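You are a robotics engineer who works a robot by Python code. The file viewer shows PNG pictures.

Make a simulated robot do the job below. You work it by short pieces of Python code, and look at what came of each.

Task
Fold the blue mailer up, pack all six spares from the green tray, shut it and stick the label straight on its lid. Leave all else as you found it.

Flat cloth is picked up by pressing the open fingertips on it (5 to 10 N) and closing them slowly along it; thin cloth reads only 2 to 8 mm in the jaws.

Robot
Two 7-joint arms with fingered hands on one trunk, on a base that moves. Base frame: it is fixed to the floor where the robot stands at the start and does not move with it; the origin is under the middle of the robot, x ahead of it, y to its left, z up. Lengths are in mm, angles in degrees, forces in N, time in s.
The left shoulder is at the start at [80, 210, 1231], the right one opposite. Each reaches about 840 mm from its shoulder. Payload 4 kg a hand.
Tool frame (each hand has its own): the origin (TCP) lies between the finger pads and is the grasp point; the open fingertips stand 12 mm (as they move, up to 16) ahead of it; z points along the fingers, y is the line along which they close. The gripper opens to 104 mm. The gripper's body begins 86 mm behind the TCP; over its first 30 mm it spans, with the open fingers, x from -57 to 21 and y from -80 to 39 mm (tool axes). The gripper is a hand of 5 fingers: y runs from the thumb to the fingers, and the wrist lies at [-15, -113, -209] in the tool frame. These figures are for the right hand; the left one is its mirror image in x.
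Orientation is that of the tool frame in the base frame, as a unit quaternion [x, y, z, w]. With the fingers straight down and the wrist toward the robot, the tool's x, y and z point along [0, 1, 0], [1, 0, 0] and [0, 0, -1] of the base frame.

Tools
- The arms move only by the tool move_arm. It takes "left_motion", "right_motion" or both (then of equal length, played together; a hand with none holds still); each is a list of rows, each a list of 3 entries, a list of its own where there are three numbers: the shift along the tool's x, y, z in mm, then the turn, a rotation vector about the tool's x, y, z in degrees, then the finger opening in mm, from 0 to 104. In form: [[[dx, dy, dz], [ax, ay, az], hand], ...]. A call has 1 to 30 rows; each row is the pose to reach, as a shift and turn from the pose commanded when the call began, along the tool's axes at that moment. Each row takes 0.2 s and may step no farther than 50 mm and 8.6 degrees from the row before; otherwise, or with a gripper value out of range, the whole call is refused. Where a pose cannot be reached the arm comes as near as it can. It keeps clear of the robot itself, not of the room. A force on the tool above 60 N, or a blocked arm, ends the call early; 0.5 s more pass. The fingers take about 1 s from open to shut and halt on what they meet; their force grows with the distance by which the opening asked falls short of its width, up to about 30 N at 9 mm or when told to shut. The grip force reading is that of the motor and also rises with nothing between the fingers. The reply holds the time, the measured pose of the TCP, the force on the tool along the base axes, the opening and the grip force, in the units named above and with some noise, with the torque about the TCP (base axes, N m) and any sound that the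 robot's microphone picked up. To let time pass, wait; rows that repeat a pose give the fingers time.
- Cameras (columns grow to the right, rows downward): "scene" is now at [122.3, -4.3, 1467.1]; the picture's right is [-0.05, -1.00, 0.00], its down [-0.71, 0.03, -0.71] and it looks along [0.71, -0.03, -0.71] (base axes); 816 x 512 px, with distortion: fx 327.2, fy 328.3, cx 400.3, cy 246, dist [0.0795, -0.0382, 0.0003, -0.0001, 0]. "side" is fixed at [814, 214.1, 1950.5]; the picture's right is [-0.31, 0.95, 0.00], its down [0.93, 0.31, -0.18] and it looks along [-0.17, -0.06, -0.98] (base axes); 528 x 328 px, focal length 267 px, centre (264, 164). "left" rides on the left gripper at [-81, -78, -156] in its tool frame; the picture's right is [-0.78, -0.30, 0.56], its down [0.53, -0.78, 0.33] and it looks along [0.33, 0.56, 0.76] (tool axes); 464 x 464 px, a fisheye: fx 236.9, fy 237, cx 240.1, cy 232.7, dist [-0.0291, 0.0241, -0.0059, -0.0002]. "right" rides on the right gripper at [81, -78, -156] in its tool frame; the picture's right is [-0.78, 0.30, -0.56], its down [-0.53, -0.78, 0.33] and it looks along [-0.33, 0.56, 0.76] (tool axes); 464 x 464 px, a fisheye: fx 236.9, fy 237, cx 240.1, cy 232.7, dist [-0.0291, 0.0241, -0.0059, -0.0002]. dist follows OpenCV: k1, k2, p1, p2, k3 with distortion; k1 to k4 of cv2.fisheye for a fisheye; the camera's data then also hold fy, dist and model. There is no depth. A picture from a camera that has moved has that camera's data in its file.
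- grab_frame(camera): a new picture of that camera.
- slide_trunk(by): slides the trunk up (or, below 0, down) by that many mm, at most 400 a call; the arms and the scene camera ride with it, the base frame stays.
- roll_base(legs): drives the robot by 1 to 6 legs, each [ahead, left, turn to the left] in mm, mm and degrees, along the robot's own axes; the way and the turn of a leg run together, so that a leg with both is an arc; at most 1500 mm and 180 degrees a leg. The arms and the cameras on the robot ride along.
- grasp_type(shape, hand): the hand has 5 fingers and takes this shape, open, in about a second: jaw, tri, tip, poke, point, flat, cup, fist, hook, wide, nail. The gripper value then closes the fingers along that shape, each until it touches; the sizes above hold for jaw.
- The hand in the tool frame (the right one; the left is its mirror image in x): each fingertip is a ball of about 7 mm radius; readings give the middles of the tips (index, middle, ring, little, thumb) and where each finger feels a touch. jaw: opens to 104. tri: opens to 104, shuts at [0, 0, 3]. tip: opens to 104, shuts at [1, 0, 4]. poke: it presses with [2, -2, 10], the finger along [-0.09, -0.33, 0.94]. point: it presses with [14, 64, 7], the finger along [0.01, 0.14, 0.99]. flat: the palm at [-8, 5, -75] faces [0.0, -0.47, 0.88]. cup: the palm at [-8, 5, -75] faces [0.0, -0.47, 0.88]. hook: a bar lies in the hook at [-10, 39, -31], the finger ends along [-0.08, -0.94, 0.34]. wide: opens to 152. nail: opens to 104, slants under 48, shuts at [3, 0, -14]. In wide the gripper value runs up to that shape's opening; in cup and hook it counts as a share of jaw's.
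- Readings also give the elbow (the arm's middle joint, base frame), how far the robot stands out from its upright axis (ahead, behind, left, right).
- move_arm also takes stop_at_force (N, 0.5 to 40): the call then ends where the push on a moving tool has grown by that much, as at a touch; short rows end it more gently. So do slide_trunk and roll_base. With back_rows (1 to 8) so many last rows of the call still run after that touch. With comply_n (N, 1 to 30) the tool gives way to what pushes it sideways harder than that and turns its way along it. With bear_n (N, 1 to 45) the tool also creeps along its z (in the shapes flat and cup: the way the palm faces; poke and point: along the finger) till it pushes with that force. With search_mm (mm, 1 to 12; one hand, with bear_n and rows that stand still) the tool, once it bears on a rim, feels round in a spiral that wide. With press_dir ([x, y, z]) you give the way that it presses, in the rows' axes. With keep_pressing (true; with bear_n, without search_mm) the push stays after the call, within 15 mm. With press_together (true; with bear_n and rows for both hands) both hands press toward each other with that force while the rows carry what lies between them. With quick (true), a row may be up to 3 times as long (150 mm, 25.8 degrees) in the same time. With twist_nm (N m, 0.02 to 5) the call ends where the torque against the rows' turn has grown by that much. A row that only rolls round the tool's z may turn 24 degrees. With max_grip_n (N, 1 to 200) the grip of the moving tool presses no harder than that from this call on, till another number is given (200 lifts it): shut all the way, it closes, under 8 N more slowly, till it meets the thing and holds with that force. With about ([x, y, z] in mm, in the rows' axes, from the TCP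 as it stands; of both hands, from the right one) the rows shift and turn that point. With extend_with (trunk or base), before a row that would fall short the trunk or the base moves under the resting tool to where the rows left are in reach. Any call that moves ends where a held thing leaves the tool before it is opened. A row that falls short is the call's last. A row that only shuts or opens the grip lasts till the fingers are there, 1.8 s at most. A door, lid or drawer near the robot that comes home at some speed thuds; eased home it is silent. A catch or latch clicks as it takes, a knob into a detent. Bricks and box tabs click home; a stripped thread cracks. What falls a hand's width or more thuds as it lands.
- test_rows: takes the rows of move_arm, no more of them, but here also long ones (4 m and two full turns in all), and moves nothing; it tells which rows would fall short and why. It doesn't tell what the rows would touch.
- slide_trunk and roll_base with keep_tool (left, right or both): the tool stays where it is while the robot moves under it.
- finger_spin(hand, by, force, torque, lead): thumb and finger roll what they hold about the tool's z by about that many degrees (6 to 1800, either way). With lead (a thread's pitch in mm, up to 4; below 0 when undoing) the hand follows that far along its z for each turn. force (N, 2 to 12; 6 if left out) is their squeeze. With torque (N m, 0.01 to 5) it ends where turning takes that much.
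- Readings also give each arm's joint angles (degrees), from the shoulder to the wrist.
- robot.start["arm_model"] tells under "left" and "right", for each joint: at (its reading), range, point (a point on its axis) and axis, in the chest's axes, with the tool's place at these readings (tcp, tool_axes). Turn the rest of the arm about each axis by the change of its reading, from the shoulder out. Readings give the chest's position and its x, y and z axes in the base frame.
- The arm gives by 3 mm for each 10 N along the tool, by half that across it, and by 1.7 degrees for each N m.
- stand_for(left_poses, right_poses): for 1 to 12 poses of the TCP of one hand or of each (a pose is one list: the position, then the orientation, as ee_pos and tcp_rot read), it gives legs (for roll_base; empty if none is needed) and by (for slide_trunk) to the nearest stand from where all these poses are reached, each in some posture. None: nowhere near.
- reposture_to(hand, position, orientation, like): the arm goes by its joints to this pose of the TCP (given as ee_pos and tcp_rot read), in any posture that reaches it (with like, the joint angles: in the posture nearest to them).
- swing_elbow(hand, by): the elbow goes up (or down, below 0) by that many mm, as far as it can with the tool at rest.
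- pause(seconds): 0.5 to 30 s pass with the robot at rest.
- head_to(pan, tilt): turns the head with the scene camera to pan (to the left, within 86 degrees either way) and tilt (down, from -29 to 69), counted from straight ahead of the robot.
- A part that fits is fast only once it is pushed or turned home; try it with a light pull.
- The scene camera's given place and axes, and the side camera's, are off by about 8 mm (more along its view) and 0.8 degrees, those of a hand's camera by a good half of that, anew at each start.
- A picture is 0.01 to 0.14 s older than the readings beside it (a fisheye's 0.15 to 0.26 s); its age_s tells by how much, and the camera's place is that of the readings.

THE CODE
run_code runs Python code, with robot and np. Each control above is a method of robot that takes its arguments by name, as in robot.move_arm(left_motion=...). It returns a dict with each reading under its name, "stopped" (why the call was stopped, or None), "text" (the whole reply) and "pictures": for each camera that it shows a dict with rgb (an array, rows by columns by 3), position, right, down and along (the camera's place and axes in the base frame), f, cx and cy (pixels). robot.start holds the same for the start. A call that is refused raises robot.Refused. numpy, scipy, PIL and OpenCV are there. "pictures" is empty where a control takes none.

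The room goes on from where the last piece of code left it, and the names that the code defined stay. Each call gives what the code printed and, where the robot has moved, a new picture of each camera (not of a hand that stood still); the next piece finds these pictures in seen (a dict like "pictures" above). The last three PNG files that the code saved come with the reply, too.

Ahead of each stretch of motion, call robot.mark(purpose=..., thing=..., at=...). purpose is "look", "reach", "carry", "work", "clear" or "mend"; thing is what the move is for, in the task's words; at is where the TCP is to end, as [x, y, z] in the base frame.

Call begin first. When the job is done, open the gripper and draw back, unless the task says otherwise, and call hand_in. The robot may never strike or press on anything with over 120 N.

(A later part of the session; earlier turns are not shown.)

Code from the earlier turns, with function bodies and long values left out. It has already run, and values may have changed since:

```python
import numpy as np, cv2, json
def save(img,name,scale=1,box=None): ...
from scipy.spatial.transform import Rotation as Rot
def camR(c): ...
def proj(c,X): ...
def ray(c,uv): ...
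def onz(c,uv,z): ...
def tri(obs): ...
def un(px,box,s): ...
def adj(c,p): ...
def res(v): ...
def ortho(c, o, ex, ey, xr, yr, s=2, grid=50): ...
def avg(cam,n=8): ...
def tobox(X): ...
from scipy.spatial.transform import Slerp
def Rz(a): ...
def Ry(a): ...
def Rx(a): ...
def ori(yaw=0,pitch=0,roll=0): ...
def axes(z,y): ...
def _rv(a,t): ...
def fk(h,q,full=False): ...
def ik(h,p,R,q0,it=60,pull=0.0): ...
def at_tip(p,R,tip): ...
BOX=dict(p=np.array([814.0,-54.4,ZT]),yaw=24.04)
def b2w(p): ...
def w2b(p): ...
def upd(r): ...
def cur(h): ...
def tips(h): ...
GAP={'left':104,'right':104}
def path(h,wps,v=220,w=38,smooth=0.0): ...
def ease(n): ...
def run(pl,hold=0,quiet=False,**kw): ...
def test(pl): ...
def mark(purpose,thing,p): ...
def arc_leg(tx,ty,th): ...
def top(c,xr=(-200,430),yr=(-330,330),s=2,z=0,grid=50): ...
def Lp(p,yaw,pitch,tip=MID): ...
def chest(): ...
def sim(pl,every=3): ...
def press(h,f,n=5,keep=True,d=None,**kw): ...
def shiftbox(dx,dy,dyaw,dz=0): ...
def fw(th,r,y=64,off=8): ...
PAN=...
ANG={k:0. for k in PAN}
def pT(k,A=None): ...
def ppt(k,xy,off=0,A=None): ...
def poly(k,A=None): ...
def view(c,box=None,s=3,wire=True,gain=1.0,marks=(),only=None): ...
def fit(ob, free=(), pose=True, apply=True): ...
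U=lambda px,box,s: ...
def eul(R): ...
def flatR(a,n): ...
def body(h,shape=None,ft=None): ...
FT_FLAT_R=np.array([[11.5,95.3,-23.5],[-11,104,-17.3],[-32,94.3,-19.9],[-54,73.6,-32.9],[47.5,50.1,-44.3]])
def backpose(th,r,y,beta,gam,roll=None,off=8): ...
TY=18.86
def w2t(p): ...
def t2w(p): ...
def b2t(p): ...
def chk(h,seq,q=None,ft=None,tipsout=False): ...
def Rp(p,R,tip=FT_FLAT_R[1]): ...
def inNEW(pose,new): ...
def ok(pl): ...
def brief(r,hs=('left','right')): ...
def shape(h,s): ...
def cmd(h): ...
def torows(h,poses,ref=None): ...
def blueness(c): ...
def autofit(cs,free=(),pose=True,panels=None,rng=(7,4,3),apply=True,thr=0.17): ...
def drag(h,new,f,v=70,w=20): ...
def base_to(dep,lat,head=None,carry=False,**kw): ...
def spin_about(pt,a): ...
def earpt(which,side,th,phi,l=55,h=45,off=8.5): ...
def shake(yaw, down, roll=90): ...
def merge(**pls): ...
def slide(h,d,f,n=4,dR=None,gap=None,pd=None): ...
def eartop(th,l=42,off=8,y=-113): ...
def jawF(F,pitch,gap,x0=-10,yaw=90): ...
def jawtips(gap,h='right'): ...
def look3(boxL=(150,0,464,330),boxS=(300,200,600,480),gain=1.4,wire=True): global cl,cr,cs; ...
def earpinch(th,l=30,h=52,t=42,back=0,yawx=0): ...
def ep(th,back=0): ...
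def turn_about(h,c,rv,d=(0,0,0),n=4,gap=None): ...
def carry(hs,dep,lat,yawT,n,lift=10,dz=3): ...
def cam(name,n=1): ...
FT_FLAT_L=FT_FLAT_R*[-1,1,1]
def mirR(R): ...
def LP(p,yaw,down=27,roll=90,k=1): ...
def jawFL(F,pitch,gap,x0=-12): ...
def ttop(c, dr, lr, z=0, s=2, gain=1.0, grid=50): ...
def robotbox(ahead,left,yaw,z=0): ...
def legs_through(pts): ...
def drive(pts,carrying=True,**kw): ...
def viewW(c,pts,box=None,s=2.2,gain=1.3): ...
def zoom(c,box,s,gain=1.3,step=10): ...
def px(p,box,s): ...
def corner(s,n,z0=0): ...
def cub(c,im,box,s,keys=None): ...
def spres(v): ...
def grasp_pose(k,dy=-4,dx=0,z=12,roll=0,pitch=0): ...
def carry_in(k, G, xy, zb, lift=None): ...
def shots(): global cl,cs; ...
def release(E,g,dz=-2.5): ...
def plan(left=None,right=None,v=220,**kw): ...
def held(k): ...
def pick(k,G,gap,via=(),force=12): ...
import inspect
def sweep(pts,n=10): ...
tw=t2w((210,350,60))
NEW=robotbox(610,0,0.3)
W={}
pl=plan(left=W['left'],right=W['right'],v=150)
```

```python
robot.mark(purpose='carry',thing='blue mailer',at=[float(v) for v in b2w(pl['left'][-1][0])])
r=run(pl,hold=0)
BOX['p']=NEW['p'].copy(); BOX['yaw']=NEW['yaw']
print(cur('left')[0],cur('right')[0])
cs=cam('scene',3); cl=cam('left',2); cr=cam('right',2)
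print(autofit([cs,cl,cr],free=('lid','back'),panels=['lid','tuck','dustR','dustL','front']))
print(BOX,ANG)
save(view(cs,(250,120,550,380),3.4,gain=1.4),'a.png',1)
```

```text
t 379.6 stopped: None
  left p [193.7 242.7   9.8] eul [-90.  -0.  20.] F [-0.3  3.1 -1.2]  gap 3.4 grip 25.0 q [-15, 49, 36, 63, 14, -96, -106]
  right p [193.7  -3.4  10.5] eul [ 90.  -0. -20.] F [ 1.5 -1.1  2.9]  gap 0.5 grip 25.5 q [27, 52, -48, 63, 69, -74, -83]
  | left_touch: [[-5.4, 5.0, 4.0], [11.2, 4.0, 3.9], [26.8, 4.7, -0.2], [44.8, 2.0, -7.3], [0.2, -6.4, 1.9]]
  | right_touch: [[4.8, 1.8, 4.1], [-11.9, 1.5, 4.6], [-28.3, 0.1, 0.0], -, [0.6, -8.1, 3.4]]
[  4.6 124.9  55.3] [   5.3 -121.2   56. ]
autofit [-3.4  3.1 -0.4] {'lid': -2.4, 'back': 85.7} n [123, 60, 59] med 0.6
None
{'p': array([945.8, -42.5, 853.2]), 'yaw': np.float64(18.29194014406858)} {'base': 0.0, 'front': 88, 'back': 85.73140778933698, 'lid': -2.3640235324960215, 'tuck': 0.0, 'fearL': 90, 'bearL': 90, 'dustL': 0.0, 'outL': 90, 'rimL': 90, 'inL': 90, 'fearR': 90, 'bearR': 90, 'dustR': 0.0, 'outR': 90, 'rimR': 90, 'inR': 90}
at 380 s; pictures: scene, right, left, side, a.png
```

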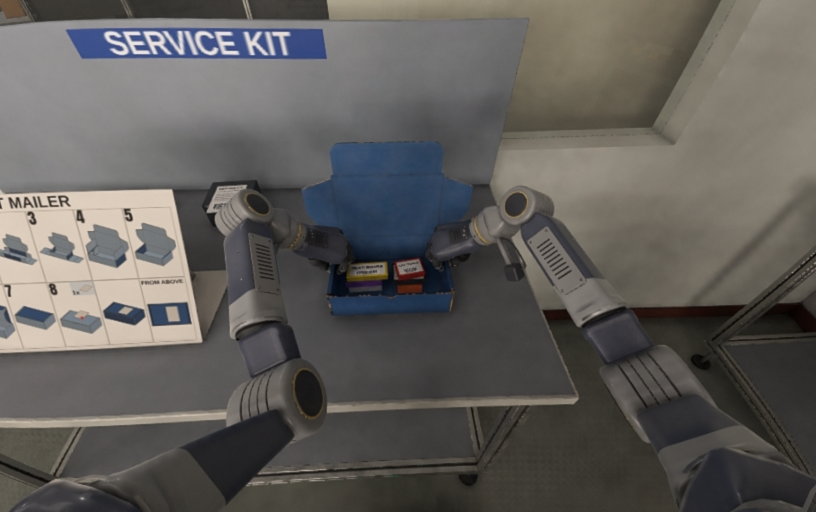

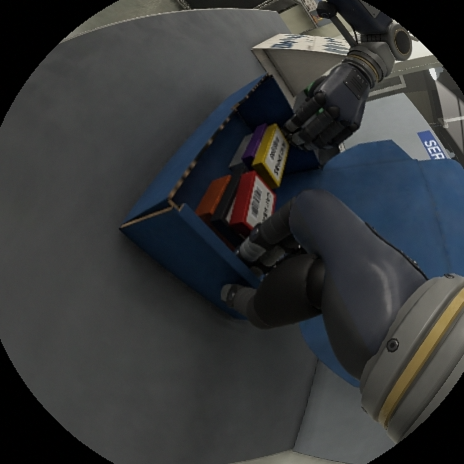

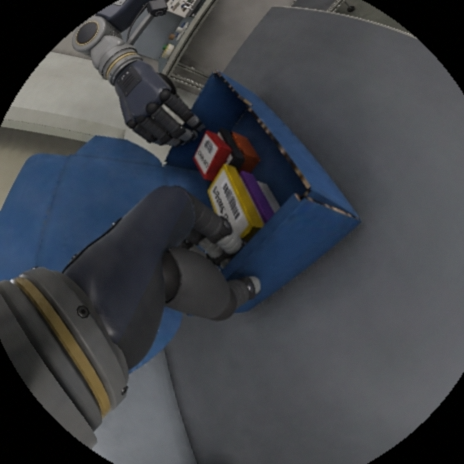

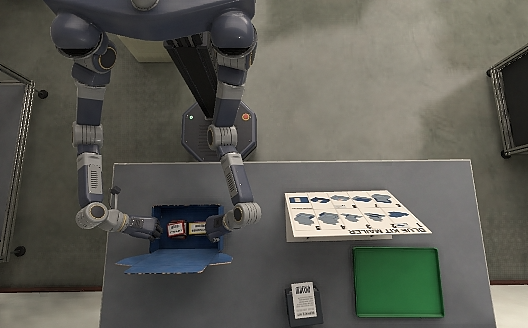

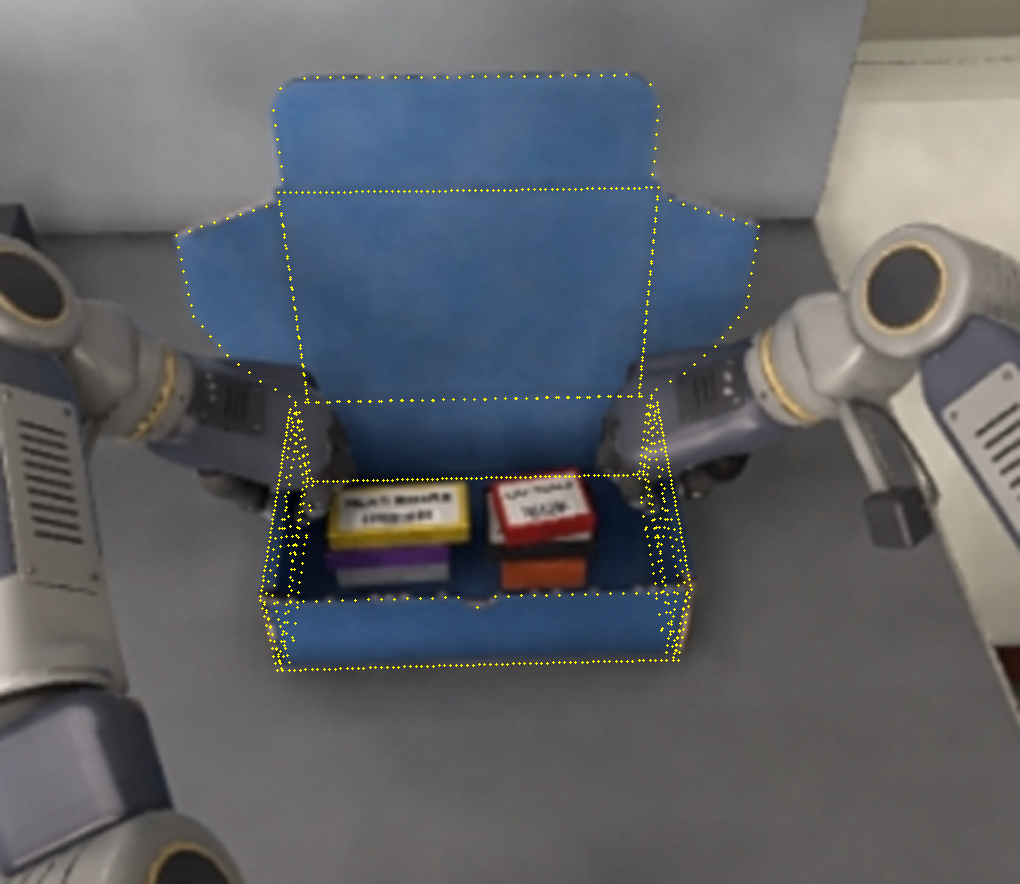

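```python
def pdist(P,k,A):
    R,t=pT(k,A); L=(np.atleast_2d(P)-t)@R; V=np.array(PAN[k][3],float)
    out=[]
    for l in L:
        d2=cv2.pointPolygonTest(V.astype(np.float32).reshape(-1,1,2),(float(l[0]),float(l[1])),True)
        out.append(np.hypot(max(-d2,0),l[2]))
    return np.array(out)-1.5
MAIN=['lid','tuck','dustR','dustL','front','back','outR','outL','inR','inL']
def clear(h,p,R,ft,A=None,ks=MAIN,top=3):
    A=A or ANG; B=body(h,ft=ft); P=np.array([p+R@x for x,_,_ in B]); rr=np.array([b[1] for b in B]); res=[]
    for k in ks:
        d=pdist(P,k,A)-rr; i=d.argmin(); res.append((round(float(d[i])),k,B[i][2]))
    i=(P[:,2]-rr).argmin(); res.append((round(float(P[i,2]-rr[i])),'table',B[i][2]))
    return sorted(res)[:top]
def tuckpinch(a,lid,psi=45,r=45,y0=-80,back=0,lag=0):
    A=dict(ANG,tuck=a,lid=lid); R,t=pT('tuck',A); s,c=np.sin(np.radians(psi)),np.cos(np.radians(psi))
    Rt=R@axes((-c,s,0),(0,0,-1)); p=R@np.array([315+r,y0,0.])+t-Rt[:,2]*back
    return p,Ry(lag)@Rt,A
print(cur('right')[0],cur('left')[0])
for psi in (30,45,60):
    print('psi',psi)
    seq=[(cur('right')[0]+[-20,0,70],cur('right')[1])]
    p,R,A=tuckpinch(0,ANG['lid'],psi,back=55); seq.append((p,R))
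    As=[ANG,ANG]
    for a,l in [(0,ANG['lid']),(30,-8),(60,-14),(90,-18),(112,-20)]:
        p,R,A=tuckpinch(a,l,psi); seq.append((p,R)); As.append(A)
    chk('right',seq,ft=jawtips(3))
    for (p,R),A in zip(seq,As): print('   ',p.round(0),clear('right',p,R,jawtips(3),A,ks=['lid','dustR','outR','front']))
```

```text
[   9.6 -124.3   56. ] [  7.1 121.8  55.3]
psi 30
0 [30, 59, -51, 71, 73, -79, -73] err 0 0 elb [-318. -355.  212.] wr [ -66. -238.  328.] low 112 index
1 [13, 92, -44, 32, 66, -77, 25] err 0 0 elb [-236. -293.  374.] wr [  23. -225.  510.] low 302 ring
2 [13, 85, -46, 40, 64, -74, 30] err 0 0 elb [-239. -293.  339.] wr [  17. -198.  463.] low 255 ring
3 [24, 70, -50, 69, 51, -54, 35] err 0 0 elb [-278. -340.  262.] wr [ -54. -198.  404.] low 255 ring
4 [28, 54, -52, 79, 33, -29, 31] err 0 0 elb [-328. -340.  190.] wr [ -94. -198.  313.] low 242 thumb
5 [29, 42, -55, 71, 23, 10, 22] err 0 0 elb [-367. -322.  146.] wr [ -99. -198.  200.] low 144 wrist
6 [21, 42, -53, 50, 19, 46, 18] err 0 0 elb [-353. -298.  147.] wr [ -71. -198.  115.] low 60 wrist
    [ -10. -124.  126.] [(38, 'outR', 'index'), (61, 'dustR', 'little'), (61, 'lid', 'little')]
    [ 116. -108.  325.] [(72, 'lid', 'ring'), (77, 'dustR', 'ring'), (231, 'outR', 'ring')]
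    [110. -80. 277.] [(23, 'lid', 'ring'), (31, 'dustR', 'ring'), (185, 'outR', 'ring')]
    [107. -80. 273.] [(23, 'lid', 'ring'), (31, 'dustR', 'ring'), (185, 'outR', 'ring')]
    [106. -80. 259.] [(23, 'lid', 'ring'), (30, 'dustR', 'ring'), (175, 'outR', 'thumb')]
    [105. -80. 239.] [(23, 'lid', 'ring'), (28, 'dustR', 'ring'), (88, 'front', 'wrist')]
    [107. -80. 222.] [(23, 'lid', 'ring'), (23, 'outR', 'wrist'), (26, 'dustR', 'ring')]
psi 45
0 [30, 59, -51, 71, 73, -79, -73] err 0 0 elb [-318. -355.  212.] wr [ -66. -238.  328.] low 112 index
1 [19, 85, -39, 38, 75, -73, 26] err 0 0 elb [-249. -321.  334.] wr [  18. -277.  466.] low 286 little
2 [17, 79, -42, 43, 72, -68, 31] err 0 0 elb [-251. -312.  305.] wr [  13. -239.  427.] low 247 little
3 [24, 64, -42, 65, 65, -49, 23] err 0 0 elb [-293. -334.  231.] wr [ -43. -239.  369.] low 248 little
4 [26, 49, -40, 71, 77, -28, -10] err 0 0 elb [-335. -320.  171.] wr [ -70. -239.  286.] low 231 wrist
5 [6, 38, -5, 60, 116, -39, -87] err 0 0 elb [-360. -233.  128.] wr [ -65. -239.  186.] low 130 wrist
6 [-7, 46, 29, 36, 115, -69, -120] err 0 0 elb [-327. -181.  155.] wr [ -35. -239.  114.] low 58 wrist
    [ -10. -124.  126.] [(38, 'outR', 'index'), (61, 'dustR', 'little'), (61, 'lid', 'little')]
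    [ 115. -119.  316.] [(60, 'lid', 'ring'), (65, 'dustR', 'ring'), (216, 'outR', 'little')]
    [110. -80. 277.] [(17, 'lid', 'little'), (23, 'dustR', 'little'), (176, 'outR', 'little')]
    [107. -80. 273.] [(17, 'lid', 'little'), (23, 'dustR', 'little'), (178, 'outR', 'little')]
    [106. -80. 259.] [(17, 'lid', 'little'), (22, 'dustR', 'little'), (174, 'outR', 'little')]
    [105. -80. 239.] [(17, 'lid', 'little'), (20, 'dustR', 'little'), (100, 'outR', 'wrist')]
    [107. -80. 222.] [(17, 'lid', 'little'), (18, 'dustR', 'little'), (43, 'front', 'cam')]
psi 60
0 [30, 59, -51, 71, 73, -79, -73] err 0 0 elb [-318. -355.  212.] wr [ -66. -238.  328.] low 112 index
1 [22, 76, -35, 41, 83, -68, 26] err 0 0 elb [-265. -334.  291.] wr [  11. -316.  409.] low 265 little
2 [19, 72, -36, 46, 79, -63, 29] err 0 0 elb [-266. -317.  267.] wr [   8. -269.  382.] low 238 little
3 [21, 58, -31, 59, 80, -49, 8] err 0 0 elb [-301. -312.  204.] wr [ -29. -269.  326.] low 240 little
4 [14, 48, -16, 58, 96, -44, -36] err 0 0 elb [-326. -272.  161.] wr [ -39. -269.  252.] low 196 wrist
5 [2, 47, 11, 41, 110, -62, -85] err 0 0 elb [-319. -218.  160.] wr [ -23. -269.  169.] low 113 wrist
6 [7, 65, 29, 2, 103, -87, -125] err 25 4 elb [-263. -235.  234.] wr [  16. -281.  131.] low 56 wrist
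    [ -10. -124.  126.] [(38, 'outR', 'index'), (61, 'dustR', 'little'), (61, 'lid', 'little')]
    [ 113. -128.  305.] [(46, 'lid', 'ring'), (51, 'dustR', 'little'), (196, 'outR', 'little')]
    [110. -80. 277.] [(9, 'lid', 'little'), (15, 'dustR', 'little'), (167, 'outR', 'little')]
    [107. -80. 273.] [(9, 'lid', 'little'), (15, 'dustR', 'little'), (171, 'outR', 'little')]
    [106. -80. 259.] [(9, 'lid', 'little'), (15, 'dustR', 'little'), (163, 'outR', 'cuff')]
    [105. -80. 239.] [(9, 'lid', 'little'), (14, 'dustR', 'little'), (112, 'outR', 'wrist')]
    [107. -80. 222.] [(9, 'lid', 'little'), (12, 'dustR', 'little'), (56, 'table', 'wrist')]
at 380 s; pictures: none, as the robot has not moved
```

```python
def sler(R0_,R1_,u): return Slerp([0,1],Rot.from_matrix([R0_,R1_]))(u).as_matrix()
pc,Rc=cur('right')
pP,RP,_=tuckpinch(0,ANG['lid'],30); pB,_,_=tuckpinch(0,ANG['lid'],30,back=48)
g0=GAP['right']; GAP['right']=22.
pl=plan(right=[(pc+[-17,0,48],Rc,22,170),((5,-150,215),sler(Rc,RP,.42),32),((62,-140,315),sler(Rc,RP,.82),42),(pB,RP,42),(pP,RP,36,130)],v=220,w=41)
GAP['right']=g0
pl['right']=[(pc,Rc,22.)]*2+pl['right']
print(len(pl['right']),ok(pl))
for i,(p,R,g) in enumerate(pl['right']): print(i,p.round(0),round(g),clear('right',p,R,jawtips(g),top=2))
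```

```text
20 True
0 [  10. -124.   56.] 22 [(5, 'inR', 'index'), (5, 'outR', 'thumb')]
1 [  10. -124.   56.] 22 [(5, 'inR', 'index'), (5, 'outR', 'thumb')]
2 [   4. -124.   71.] 22 [(5, 'inR', 'index'), (5, 'outR', 'thumb')]
3 [  -2. -125.   95.] 22 [(12, 'inR', 'index'), (14, 'outR', 'thumb')]
4 [  -5. -128.  120.] 23 [(33, 'inR', 'index'), (36, 'outR', 'index')]
5 [  -3. -133.  140.] 25 [(49, 'dustR', 'little'), (50, 'lid', 'little')]
6 [  -1. -137.  160.] 27 [(47, 'dustR', 'little'), (49, 'lid', 'little')]
7 [   1. -142.  180.] 29 [(44, 'dustR', 'little'), (50, 'lid', 'little')]
8 [   4. -146.  200.] 31 [(43, 'dustR', 'little'), (53, 'lid', 'little')]
9 [  10. -148.  220.] 33 [(41, 'dustR', 'little'), (54, 'lid', 'little')]
10 [  19. -148.  239.] 34 [(43, 'dustR', 'ring'), (50, 'lid', 'ring')]
11 [  30. -146.  258.] 36 [(44, 'dustR', 'ring'), (47, 'tuck', 'ring')]
12 [  41. -144.  277.] 38 [(40, 'tuck', 'middle'), (49, 'lid', 'middle')]
13 [  52. -142.  296.] 40 [(31, 'tuck', 'index'), (57, 'lid', 'middle')]
14 [  66. -136.  310.] 42 [(20, 'tuck', 'index'), (64, 'lid', 'middle')]
15 [  85. -124.  317.] 42 [(10, 'tuck', 'index'), (66, 'lid', 'middle')]
16 [ 104. -109.  315.] 42 [(13, 'tuck', 'index'), (64, 'lid', 'ring')]
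17 [112. -96. 303.] 40 [(16, 'tuck', 'index'), (54, 'lid', 'ring')]
18 [111. -86. 287.] 37 [(15, 'tuck', 'thumb'), (39, 'lid', 'ring')]
19 [110. -80. 277.] 36 [(15, 'tuck', 'thumb'), (31, 'lid', 'ring')]
at 380 s; pictures: scene, side
```

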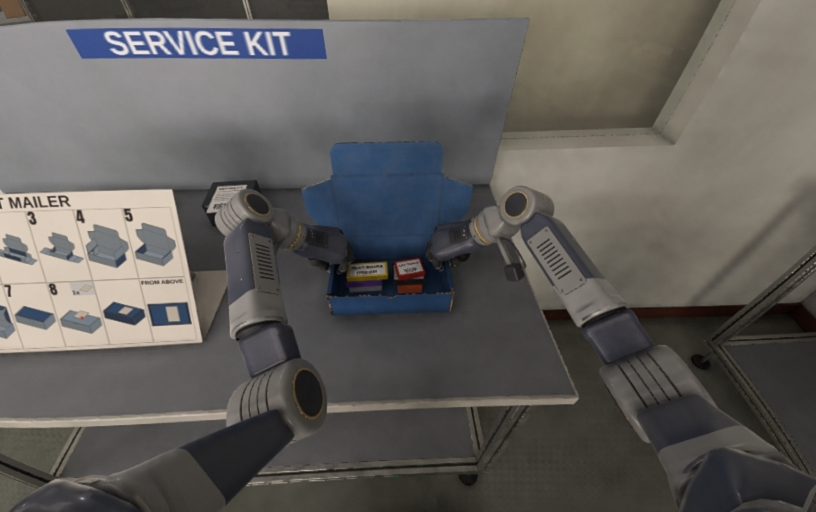

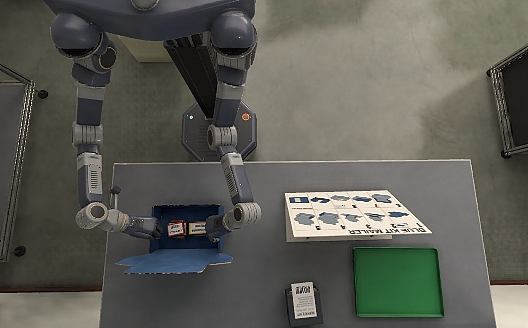

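```python
GAP['right']=22.
pl=plan(right=[(pc+[-17,0,48],Rc,22,170),((5,-150,215),sler(Rc,RP,.42),32),((64,-148,322),sler(Rc,RP,.82),44),(pB+[2,-2,2],RP,44),(pP,RP,34,130)],v=220,w=41)
GAP['right']=g0
pl['right']=[(pc,Rc,22.)]*2+pl['right']
print([clear('right',p,R,jawtips(g),top=1)[0][0] for p,R,g in pl['right']])
mark('reach','blue mailer (tuck flap)',pP)
r=run(pl,hold=1)
cs=cam('scene',3); cl=cam('left',2); cr=cam('right',2)
autofit([cs,cl,cr],free=('lid','back'),panels=['lid','tuck','dustR','dustL','front'])
print(cur('right')[0],tuckpinch(0,ANG['lid'],30)[0])
save(view(cr,None,2.2,gain=1.4),'a.png',1)
```

```text
[5, 5, 5, 12, 33, 49, 47, 44, 42, 41, 43, 46, 41, 33, 24, 17, 17, 17, 14, 14]
t 384.8 stopped: None
  right p [107.4 -82.  277.4] eul [-0. -7. 30.] F [0.2 0.2 0.4]  gap 35.1 grip 0.1 q [11, 82, -35, 42, 54, -78, 29]
  | left_touch: [[-5.4, 4.3, 3.7], [11.1, 4.2, 4.3], [27.2, 4.2, -0.3], [45.2, 2.0, -7.2], [0.7, -6.1, 2.0]]
autofit [-0.  -1.1  0.5] {'lid': -1.0, 'back': 85.9} n [118, 67, 45] med 0.78
[106.7 -81.8 277.4] [104.4 -80.  278. ]
at 385 s; pictures: scene, right, side, a.png
```

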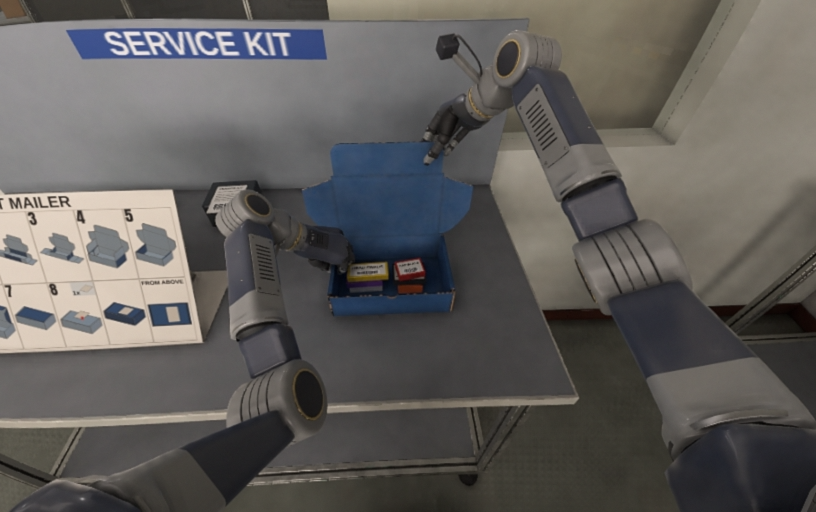

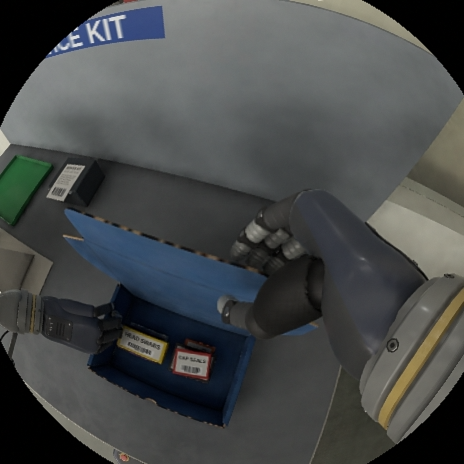

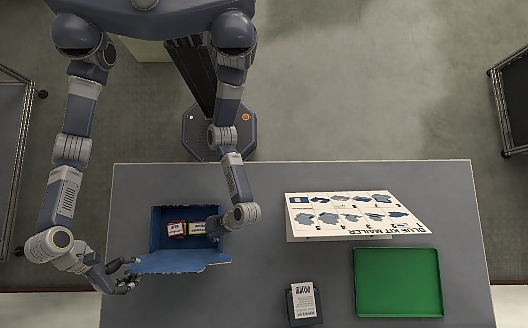

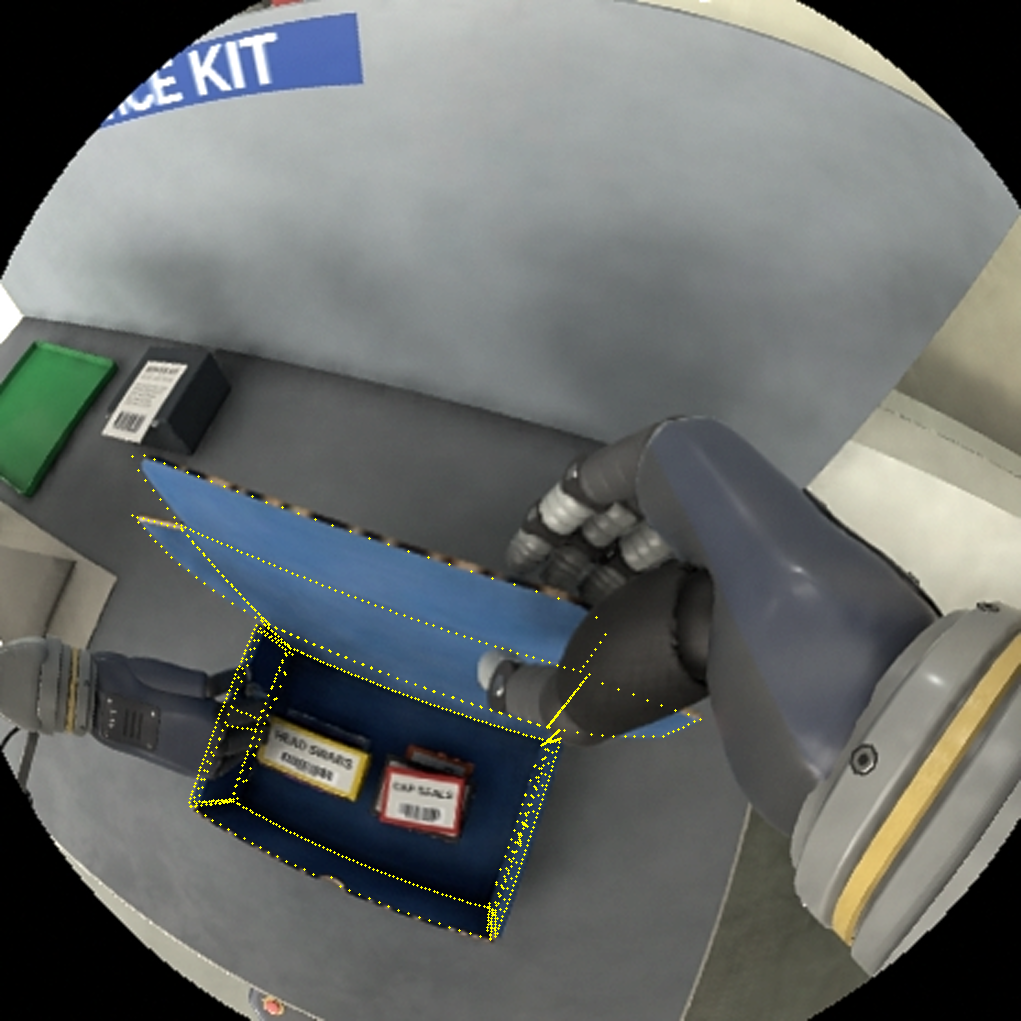

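```python
pc,Rc=cmd('right')
r=run({'right':[(pc,Rc,0.)]},hold=3,max_grip_n=18)
ANG['lid']=-1.6
R0t,t0t=pT('tuck',ANG); pc,Rc=cmd('right'); prel=R0t.T@(pc-t0t); Rrel=R0t.T@Rc
print(prel.round(1))
rows=[]; As=[]
for u in ease(15):
    a=112*u; l=np.interp(a,[0,30,60,90,112],[-1.6,-7,-13,-17,-19]); A=dict(ANG,tuck=a,lid=l); R,t=pT('tuck',A)
    rows.append((R@prel+t,R@Rrel,0.)); As.append(A)
pl={'right':rows}
print(ok(pl),[round(np.degrees(np.linalg.norm(Rot.from_matrix(a[1].T@b[1]).as_rotvec())),1) for a,b in zip(rows,rows[1:])])
```

```text
t 387.5 stopped: None
  right p [106.7 -81.6 277.9] eul [-1. -6. 30.] F [ 1.6 -1.1  0.4] ('meanF', array([ 0.2, -0.2, -0.1])) gap 0.3 grip 18.5 q [11, 82, -35, 42, 54, -78, 29]
  | left_touch: [[-5.3, 3.6, 4.3], [11.4, 4.0, 3.5], [28.2, 3.2, 0.1], [45.3, 2.1, -7.0], [0.1, -6.0, 1.9]]
  | right_touch: [[8.7, -1.6, 4.3], [-10.4, -1.0, 4.2], [-28.8, -1.0, 1.0], -, [0.9, -5.1, 3.4]]
[359.9 -81.4   0.1]
True [np.float64(5.7), np.float64(6.8), np.float64(6.8), np.float64(6.6), np.float64(6.6), np.float64(6.6), np.float64(6.6), np.float64(7.1), np.float64(7.1), np.float64(7.1), np.float64(7.3), np.float64(7.5), np.float64(6.0), np.float64(3.4)]
at 387 s; pictures: scene, right, side
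```

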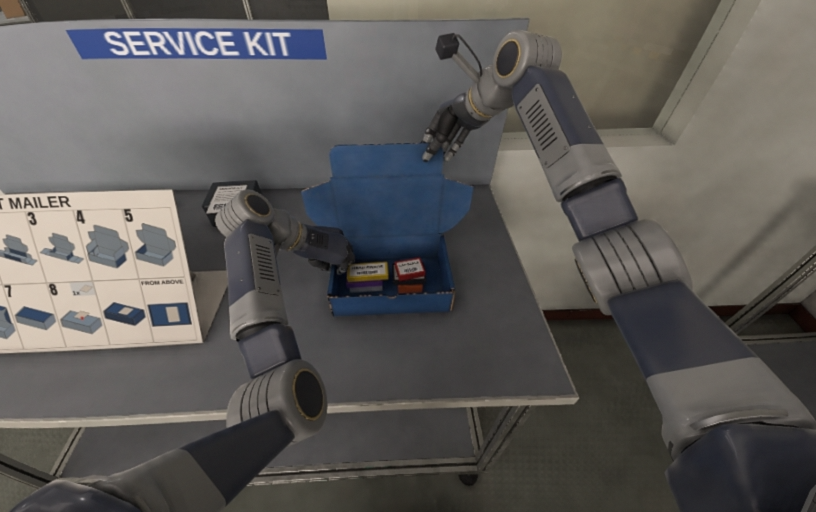

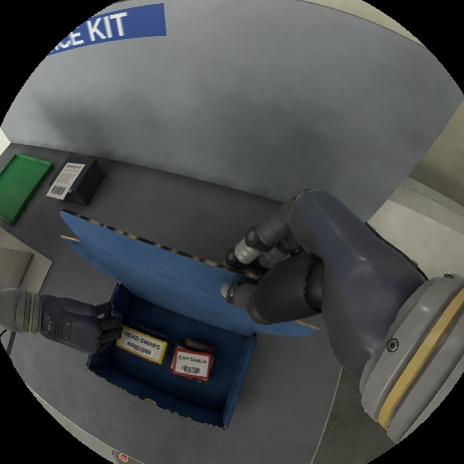

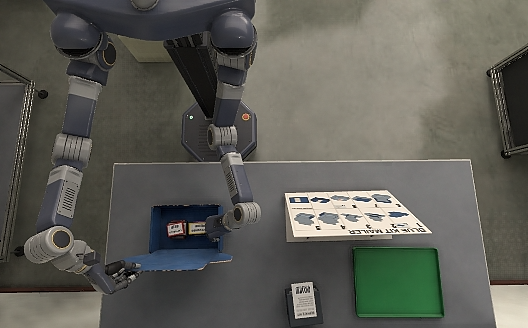

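```python
sim(pl,4)
mark('work','blue mailer (crease the tuck flap)',rows[-1][0])
r=run(pl,hold=1)
ANG.update(tuck=112,lid=-19)
cs=cam('scene',3); cl=cam('left',2); cr=cam('right',2)
autofit([cs,cl,cr],free=('lid','tuck'),pose=False,panels=['lid','tuck','dustR','dustL'])
save(view(cs,(250,120,550,380),3.4,gain=1.4),'a.png',1)
save(view(cr,None,2.2,gain=1.4),'b.png',1)
```

```text
right 0 [12, 79, -36, 47, 53, -76, 30] err 0 0 elb [-245. -283.  306.] wr [   0. -197.  458.]
right 4 [20, 61, -40, 74, 41, -55, 30] err 0 0 elb [-293. -313.  220.] wr [ -72. -197.  387.]
right 8 [26, 44, -44, 80, 34, -21, 17] err 0 0 elb [-354. -309.  153.] wr [-106. -197.  279.]
right 12 [30, 44, -65, 63, 35, 32, 11] err 0 0 elb [-361. -329.  157.] wr [ -91. -197.  151.]
right 14 [25, 46, -65, 51, 33, 49, 12] err 0 0 elb [-347. -314.  162.] wr [ -74. -197.  113.]
t 391.0 stopped: None
  right p [103.5 -82.3 225.2] eul [-45.  88.  75.] F [-0.4 -3.1  7. ]  gap 0.3 grip 17.6 q [25, 45, -64, 52, 32, 48, 13]
  | left_touch: [[-5.2, 3.9, 3.7], [11.8, 4.1, 3.8], [28.2, 3.8, 0.1], [41.7, 1.8, -8.3], [1.4, -6.4, 1.8]]
  | right_touch: [[8.0, -0.7, 3.9], [-9.6, -0.5, 4.3], [-26.8, 0.1, 0.9], -, [0.6, -4.1, 1.9]]
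autofit [0. 0. 0.] {'lid': -18.9, 'tuck': 90.5} n [65, 30, 19] med 1.32
at 391 s; pictures: scene, right, side, a.png, b.png
```

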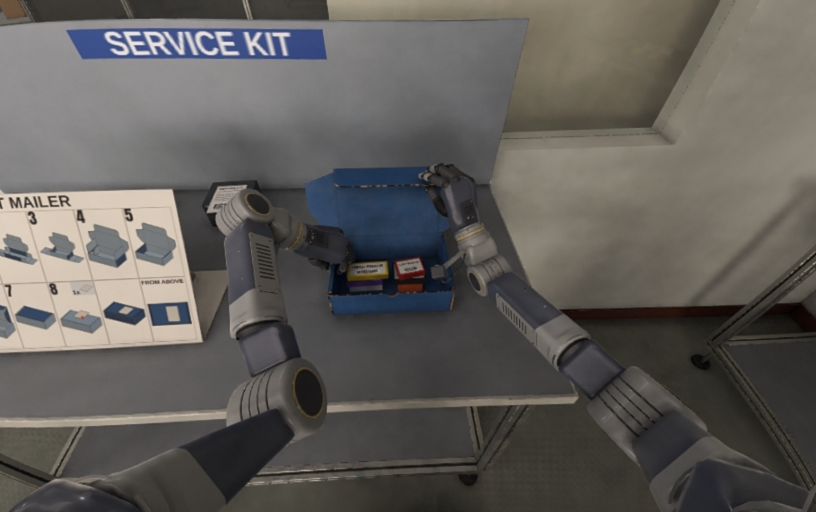

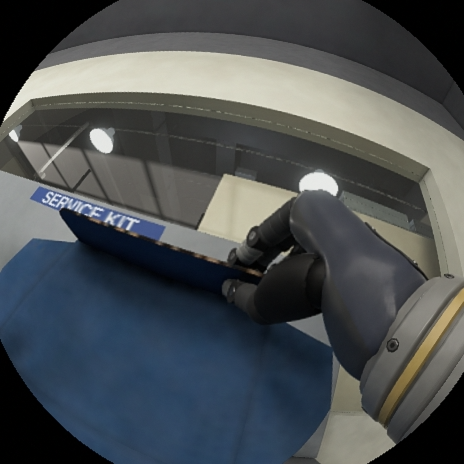

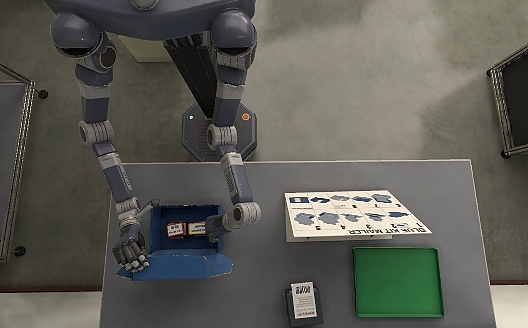

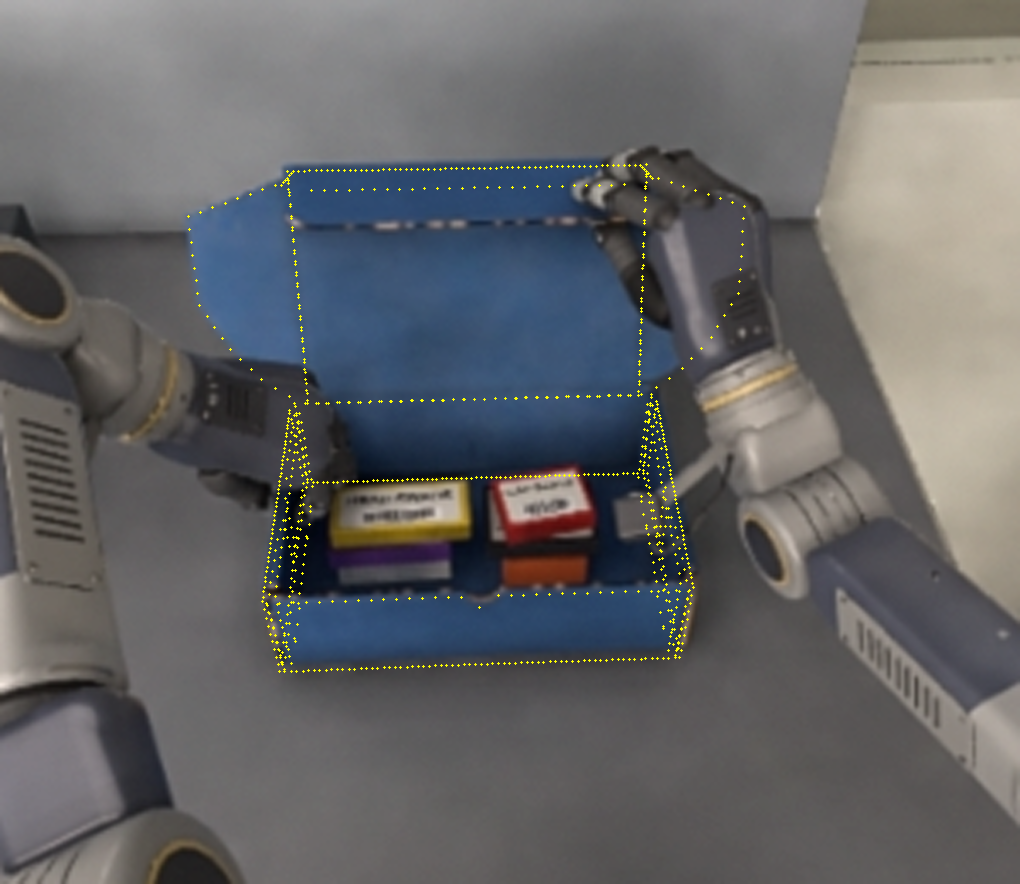

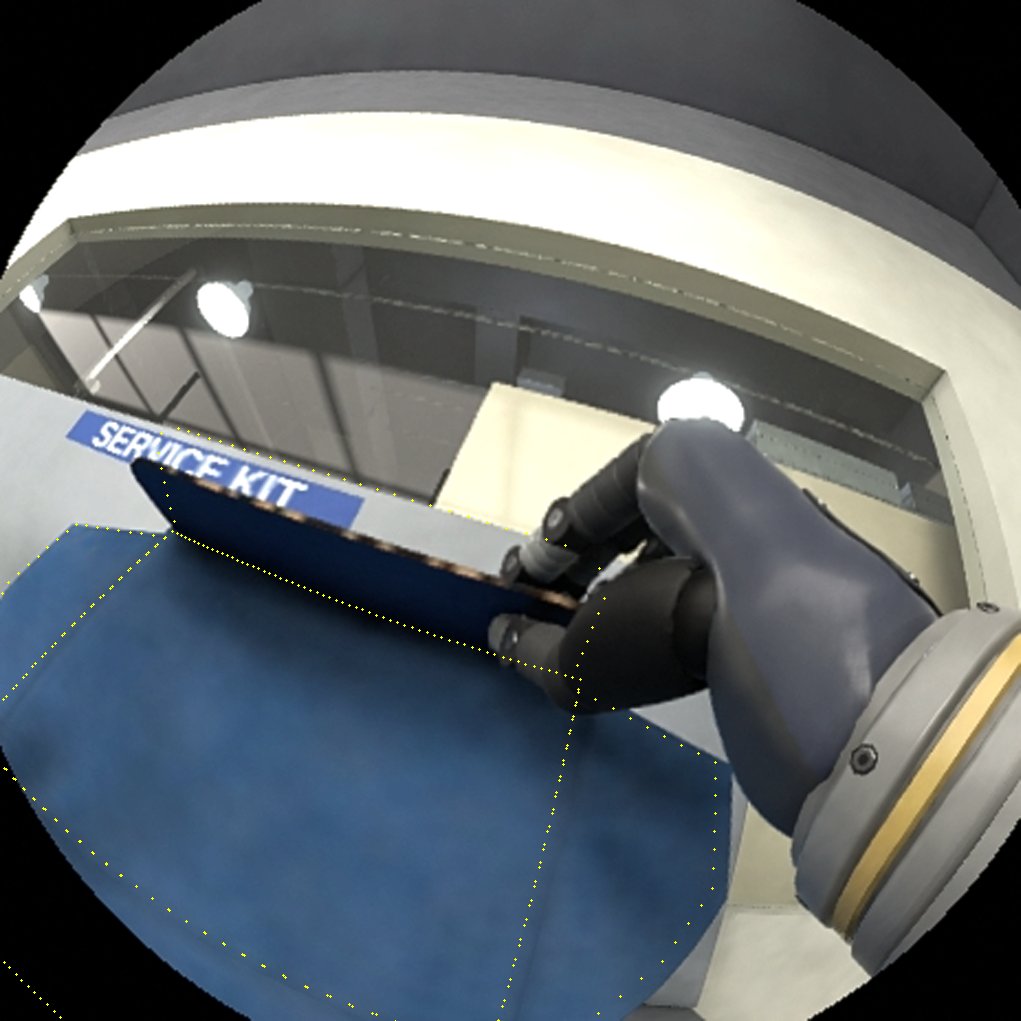

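```python
ANG.update(tuck=111,lid=-19)
PHI=15; PIT=40
RFr=shake(90-PHI,PIT,90); RFl=mirR(RFr)
hdir=np.array([np.cos(np.radians(PHI)),np.sin(np.radians(PHI)),0]); ndir=np.array([-hdir[1],hdir[0],0])
AREST=dict(ANG,tuck=49,lid=-1.5)
def edgepose(a,A,sm=92,ov=26,out=0):
    # right hand; middle tip centre
    A=dict(A,dustR=a); E=ppt('dustR',(156.5+sm,-182),0,A)
    return E+hdir*ov-ndir*(8.5+out)
m0=edgepose(0,AREST); print(m0)
pre=m0+[-55,-35,15]
prR=Rp(pre,RFr); prL=(prR[0]*[1,-1,1],RFl)
print(prR[0])
for h,pose in (('right',prR),('left',prL)):
    ft=FT_FLAT_R if h=='right' else FT_FLAT_L
    for u in (0,.25,.5,.75,1):
        # finger sweep
        kn=np.array([[8,32,-70],[-11,32,-70],[-29,32,-70],[-46,32,-70],[10,-22,-85.]])*([1,1,1] if h=='right' else [-1,1,1])
        a=jawtips(40,h)-kn; b=ft-kn; d=a*(1-u)+b*u; d=d/np.linalg.norm(d,axis=1)[:,None]*np.linalg.norm(b,axis=1)[:,None]
        print(h,u,clear(h,*pose,kn+d,AREST))
# right path
R0t,t0t=pT('tuck',ANG); pc,Rc=cmd('right'); prel=R0t.T@(pc-t0t); Rrel=R0t.T@Rc; print(prel)
def tp(a,l,dy=0,dr=0):
    R,t=pT('tuck',dict(ANG,tuck=a,lid=l)); return R@(prel+[dr,dy,0])+t,R@Rrel
a1=tp(88,-12,-3); a2=tp(62,-5,-30,8)
print(a1[0],a2[0],np.degrees(np.linalg.norm(Rot.from_matrix(a2[1].T@RFr).as_rotvec())),np.degrees(np.linalg.norm(Rot.from_matrix(Rc.T@RFr).as_rotvec())),np.degrees(np.linalg.norm(Rot.from_matrix(cur('left')[1].T@RFl).as_rotvec())))
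chk('right',[(pc,Rc),a1,a2,(a2[0]+[-15,-70,10],sler(a2[1],RFr,.3)),prR,Rp(m0,RFr),Rp((70,-125,165),RFr),Rp((-40,-125,100),RFr)],ft=FT_FLAT_R)
pl_,Rl_=cur('left')
chk('left',[(pl_,Rl_),(pl_+[-17,0,48],Rl_),prL]+[(Rp(x,RFr)[0]*[1,-1,1],RFl) for x in (m0,(70,-125,165),(-40,-125,100))],ft=FT_FLAT_L)
print([ (j['range']) for j in robot.start['arm_model']['right']['joints']] if 'joints' in robot.start['arm_model']['right'] else robot.start['arm_model']['right'])
```

```text
[ 122.6 -183.5  166.9]
[  -4.  -171.2  244. ]
right 0 [(71, 'dustR', 'index'), (74, 'tuck', 'index'), (87, 'lid', 'index')]
right 0.25 [(54, 'dustR', 'index'), (75, 'tuck', 'thumb'), (78, 'lid', 'index')]
right 0.5 [(38, 'dustR', 'index'), (67, 'tuck', 'thumb'), (76, 'lid', 'index')]
right 0.75 [(30, 'dustR', 'index'), (79, 'tuck', 'thumb'), (84, 'lid', 'index')]
right 1 [(34, 'dustR', 'index'), (96, 'lid', 'index'), (97, 'tuck', 'thumb')]
left 0 [(71, 'dustL', 'index'), (74, 'tuck', 'index'), (87, 'lid', 'index')]
left 0.25 [(54, 'dustL', 'index'), (75, 'tuck', 'thumb'), (78, 'lid', 'index')]
left 0.5 [(38, 'dustL', 'index'), (67, 'tuck', 'thumb'), (76, 'lid', 'index')]
left 0.75 [(30, 'dustL', 'index'), (79, 'tuck', 'thumb'), (84, 'lid', 'index')]
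left 1 [(34, 'dustL', 'index'), (96, 'lid', 'index'), (97, 'tuck', 'thumb')]
[359.8 -81.7  -1.4]
[ 88.1 -84.7 242.8] [  70.1 -111.7  264.8] 94.12185027202784 123.57076027033894 153.76695066402155
0 [24, 45, -62, 50, 31, 49, 13] err 0 0 elb [-348. -309.  159.] wr [ -73. -196.  112.] low 57 wrist
1 [33, 41, -61, 73, 33, 18, 13] err 0 0 elb [-381. -329.  144.] wr [-113. -199.  184.] low 128 wrist
2 [38, 42, -54, 88, 37, -17, 17] err 0 0 elb [-386. -340.  147.] wr [-139. -226.  274.] low 219 wrist
3 [43, 48, -46, 90, 51, -42, 31] err 0 0 elb [-385. -366.  165.] wr [-145. -299.  333.] low 277 wrist
4 [43, 53, -40, 83, 70, -78, 76] err 0 0 elb [-369. -377.  186.] wr [-126. -340.  360.] low 163 little
5 [35, 59, -45, 70, 72, -68, 74] err 0 0 elb [-333. -366.  212.] wr [ -71. -305.  345.] low 148 little
6 [38, 54, -51, 87, 65, -67, 89] err 0 0 elb [-353. -365.  190.] wr [-124. -246.  343.] low 146 little
7 [57, 30, -64, 110, 54, -70, 85] err 0 0 elb [-467. -340.  114.] wr [-234. -246.  278.] low 81 little
0 [-12, 48, 30, 62, 18, -95, -104] err 0 0 elb [-322.  155.  164.] wr [-48. 234. 258.] low 66 index
1 [-6, 47, 16, 70, 28, -100, -94] err 0 0 elb [-322.  183.  159.] wr [-65. 234. 306.] low 114 index
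2 [-5, 52, 37, 84, 23, -106, 50] err 0 0 elb [-303.  177.  179.] wr [-126.  340.  360.] low 163 little
3 [0, 52, 22, 71, 30, -92, 55] err 0 0 elb [-300.  201.  180.] wr [-71. 305. 345.] low 148 little
4 [-1, 42, 9, 88, 35, -91, 69] err 0 0 elb [-342.  203.  140.] wr [-124.  246.  343.] low 146 little
5 [5, 16, 2, 110, 40, -88, 69] err 0 0 elb [-461.  216.   84.] wr [-234.  246.  278.] low 81 little
{'at': [7.19, 29.89, -3.07, 112.49, 4.11, -105.26, -1.59], 'range': [[-107.0, 107.0], [-66.0, 124.0], [-147.0, 147.0], [2.0, 147.0], [-164.0, 164.0], [-115.0, 115.0], [-172.0, 172.0]], 'point': [[76.9, -209.8, 70.3], [77.0, -209.8, 0.3], [121.7, -215.4, -77.6], [208.7, -227.5, -269.4], [251.3, -228.5, -181.1], [375.5, -234.0, -19.4], [417.8, -234.0, -75.1]], 'axis': [[0.0024, -0.0001, -1.0], [-0.1252, -0.9921, -0.0002], [0.4965, -0.0625, -0.8658], [-0.079, -0.9965, 0.0267], [0.6087, -0.027, 0.7929], [-0.0222, -0.9996, -0.017], [0.6049, 0.0001, -0.7963]], 'slides': [False, False, False, False, False, False, False], 'tcp': [489.8, -219.0, -228.2], 'tool_axes': [[0.0001, 1.0, 0.0002], [1.0, -0.0001, 0.0039], [0.0039, 0.0002, -1.0]]}
at 391 s; pictures: none, as the robot has not moved
```

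```python
pre=m0+[-45,-28,12]; prR=Rp(pre,RFr); prL=(prR[0]*[1,-1,1],RFl)
a1=tp(90,-12,-2); a2=tp(64,-4,-18,3); a3=(a2[0]+[-8,-52,4],sler(a2[1],RFr,.18))
pR=plan(right=[(a1[0],a1[1],6),(a2[0],a2[1],34),(a3[0],a3[1],42),(prR[0],RFr,60)],w=41)['right']
g0=GAP['left']; GAP['left']=22.
pL=plan(left=[(pl_+[-17,0,48],Rl_,22,170),((-15,150,170),sler(Rl_,RFl,.35),36),(prL[0],RFl,60)],w=42)['left']
GAP['left']=g0
pL=[(pl_,Rl_,22.)]*2+pL
print(len(pR),len(pL))
for i,(p,R,g) in enumerate(pR): print('R',i,p.round(0),round(g),clear('right',p,R,jawtips(g),AREST,top=2))
for i,(p,R,g) in enumerate(pL): print('L',i,p.round(0),round(g),clear('left',p,R,jawtips(g,'left'),AREST,top=2))
pl=merge(right=(pR,0),left=(pL,1)); print(ok(pl),len(pl['left']))
for h in pl: print(max(np.degrees(np.linalg.norm(Rot.from_matrix(a[1].T@b[1]).as_rotvec())) for a,b in zip(pl[h],pl[h][1:])))
```

```text
18 24
R 0 [ 99. -83. 230.] 2 [(-10, 'lid', 'thumb'), (-8, 'tuck', 'middle')]
R 1 [ 92. -84. 237.] 4 [(-8, 'tuck', 'middle'), (-2, 'lid', 'thumb')]
R 2 [ 84. -88. 246.] 12 [(-9, 'tuck', 'index'), (10, 'lid', 'thumb')]
R 3 [ 76. -95. 253.] 24 [(1, 'tuck', 'index'), (22, 'lid', 'thumb')]
R 4 [  70. -108.  259.] 35 [(8, 'tuck', 'index'), (33, 'lid', 'ring')]
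R 5 [  66. -128.  262.] 38 [(14, 'tuck', 'index'), (39, 'lid', 'middle')]
R 6 [  61. -145.  263.] 42 [(27, 'tuck', 'index'), (47, 'dustR', 'ring')]
R 7 [  57. -153.  262.] 44 [(34, 'tuck', 'index'), (45, 'dustR', 'ring')]
R 8 [  51. -154.  260.] 45 [(35, 'tuck', 'index'), (41, 'dustR', 'ring')]
R 9 [  46. -155.  257.] 47 [(37, 'dustR', 'ring'), (37, 'tuck', 'index')]
R 10 [  40. -157.  255.] 49 [(36, 'dustR', 'ring'), (39, 'tuck', 'index')]
R 11 [  35. -158.  253.] 51 [(36, 'dustR', 'ring'), (42, 'tuck', 'index')]
R 12 [  29. -159.  251.] 53 [(39, 'dustR', 'ring'), (46, 'tuck', 'index')]
R 13 [  24. -160.  248.] 54 [(42, 'dustR', 'middle'), (50, 'tuck', 'index')]
R 14 [  18. -161.  246.] 56 [(45, 'dustR', 'index'), (55, 'tuck', 'index')]
R 15 [  13. -163.  244.] 58 [(48, 'dustR', 'index'), (61, 'tuck', 'index')]
R 16 [   8. -164.  242.] 59 [(51, 'dustR', 'index'), (66, 'tuck', 'index')]
R 17 [   6. -164.  241.] 60 [(53, 'dustR', 'index'), (69, 'tuck', 'index')]
L 0 [  9. 121.  56.] 22 [(1, 'outL', 'thumb'), (8, 'inL', 'thumb')]
L 1 [  9. 121.  56.] 22 [(1, 'outL', 'thumb'), (8, 'inL', 'thumb')]
L 2 [  3. 121.  71.] 22 [(1, 'outL', 'thumb'), (8, 'inL', 'thumb')]
L 3 [ -4. 122.  93.] 22 [(10, 'outL', 'thumb'), (13, 'inL', 'index')]
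L 4 [ -9. 124. 111.] 24 [(26, 'outL', 'thumb'), (27, 'inL', 'index')]
L 5 [-10. 129. 122.] 26 [(37, 'inL', 'index'), (37, 'outL', 'thumb')]
L 6 [-11. 133. 132.] 28 [(47, 'outL', 'thumb'), (48, 'inL', 'index')]
L 7 [-12. 137. 141.] 30 [(49, 'tuck', 'palm'), (50, 'dustL', 'little')]
L 8 [-13. 142. 151.] 32 [(48, 'dustL', 'little'), (51, 'tuck', 'palm')]
L 9 [-14. 146. 161.] 34 [(46, 'dustL', 'little'), (56, 'tuck', 'palm')]
L 10 [-14. 149. 170.] 36 [(45, 'dustL', 'little'), (59, 'tuck', 'palm')]
L 11 [-13. 151. 176.] 38 [(44, 'dustL', 'little'), (59, 'tuck', 'palm')]
L 12 [-11. 152. 182.] 40 [(44, 'dustL', 'little'), (60, 'tuck', 'palm')]
L 13 [-10. 154. 188.] 42 [(46, 'dustL', 'little'), (63, 'tuck', 'index')]
L 14 [ -8. 155. 194.] 44 [(49, 'dustL', 'little'), (66, 'tuck', 'index')]
L 15 [ -6. 156. 199.] 46 [(53, 'dustL', 'little'), (68, 'tuck', 'index')]
L 16 [ -5. 157. 205.] 48 [(56, 'dustL', 'little'), (70, 'lid', 'index')]
L 17 [ -3. 158. 211.] 50 [(58, 'dustL', 'middle'), (69, 'lid', 'index')]
L 18 [ -1. 159. 217.] 52 [(58, 'dustL', 'index'), (68, 'lid', 'index')]
L 19 [  0. 160. 222.] 54 [(56, 'dustL', 'index'), (67, 'tuck', 'index')]
L 20 [  2. 162. 228.] 56 [(54, 'dustL', 'index'), (67, 'tuck', 'index')]
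L 21 [  4. 163. 234.] 58 [(53, 'dustL', 'index'), (67, 'tuck', 'index')]
L 22 [  5. 164. 238.] 59 [(53, 'dustL', 'index'), (68, 'tuck', 'index')]
L 23 [  6. 164. 241.] 60 [(53, 'dustL', 'index'), (69, 'tuck', 'index')]
True 25
7.753727165392252
8.075124202847364
at 391 s; pictures: scene, side
```

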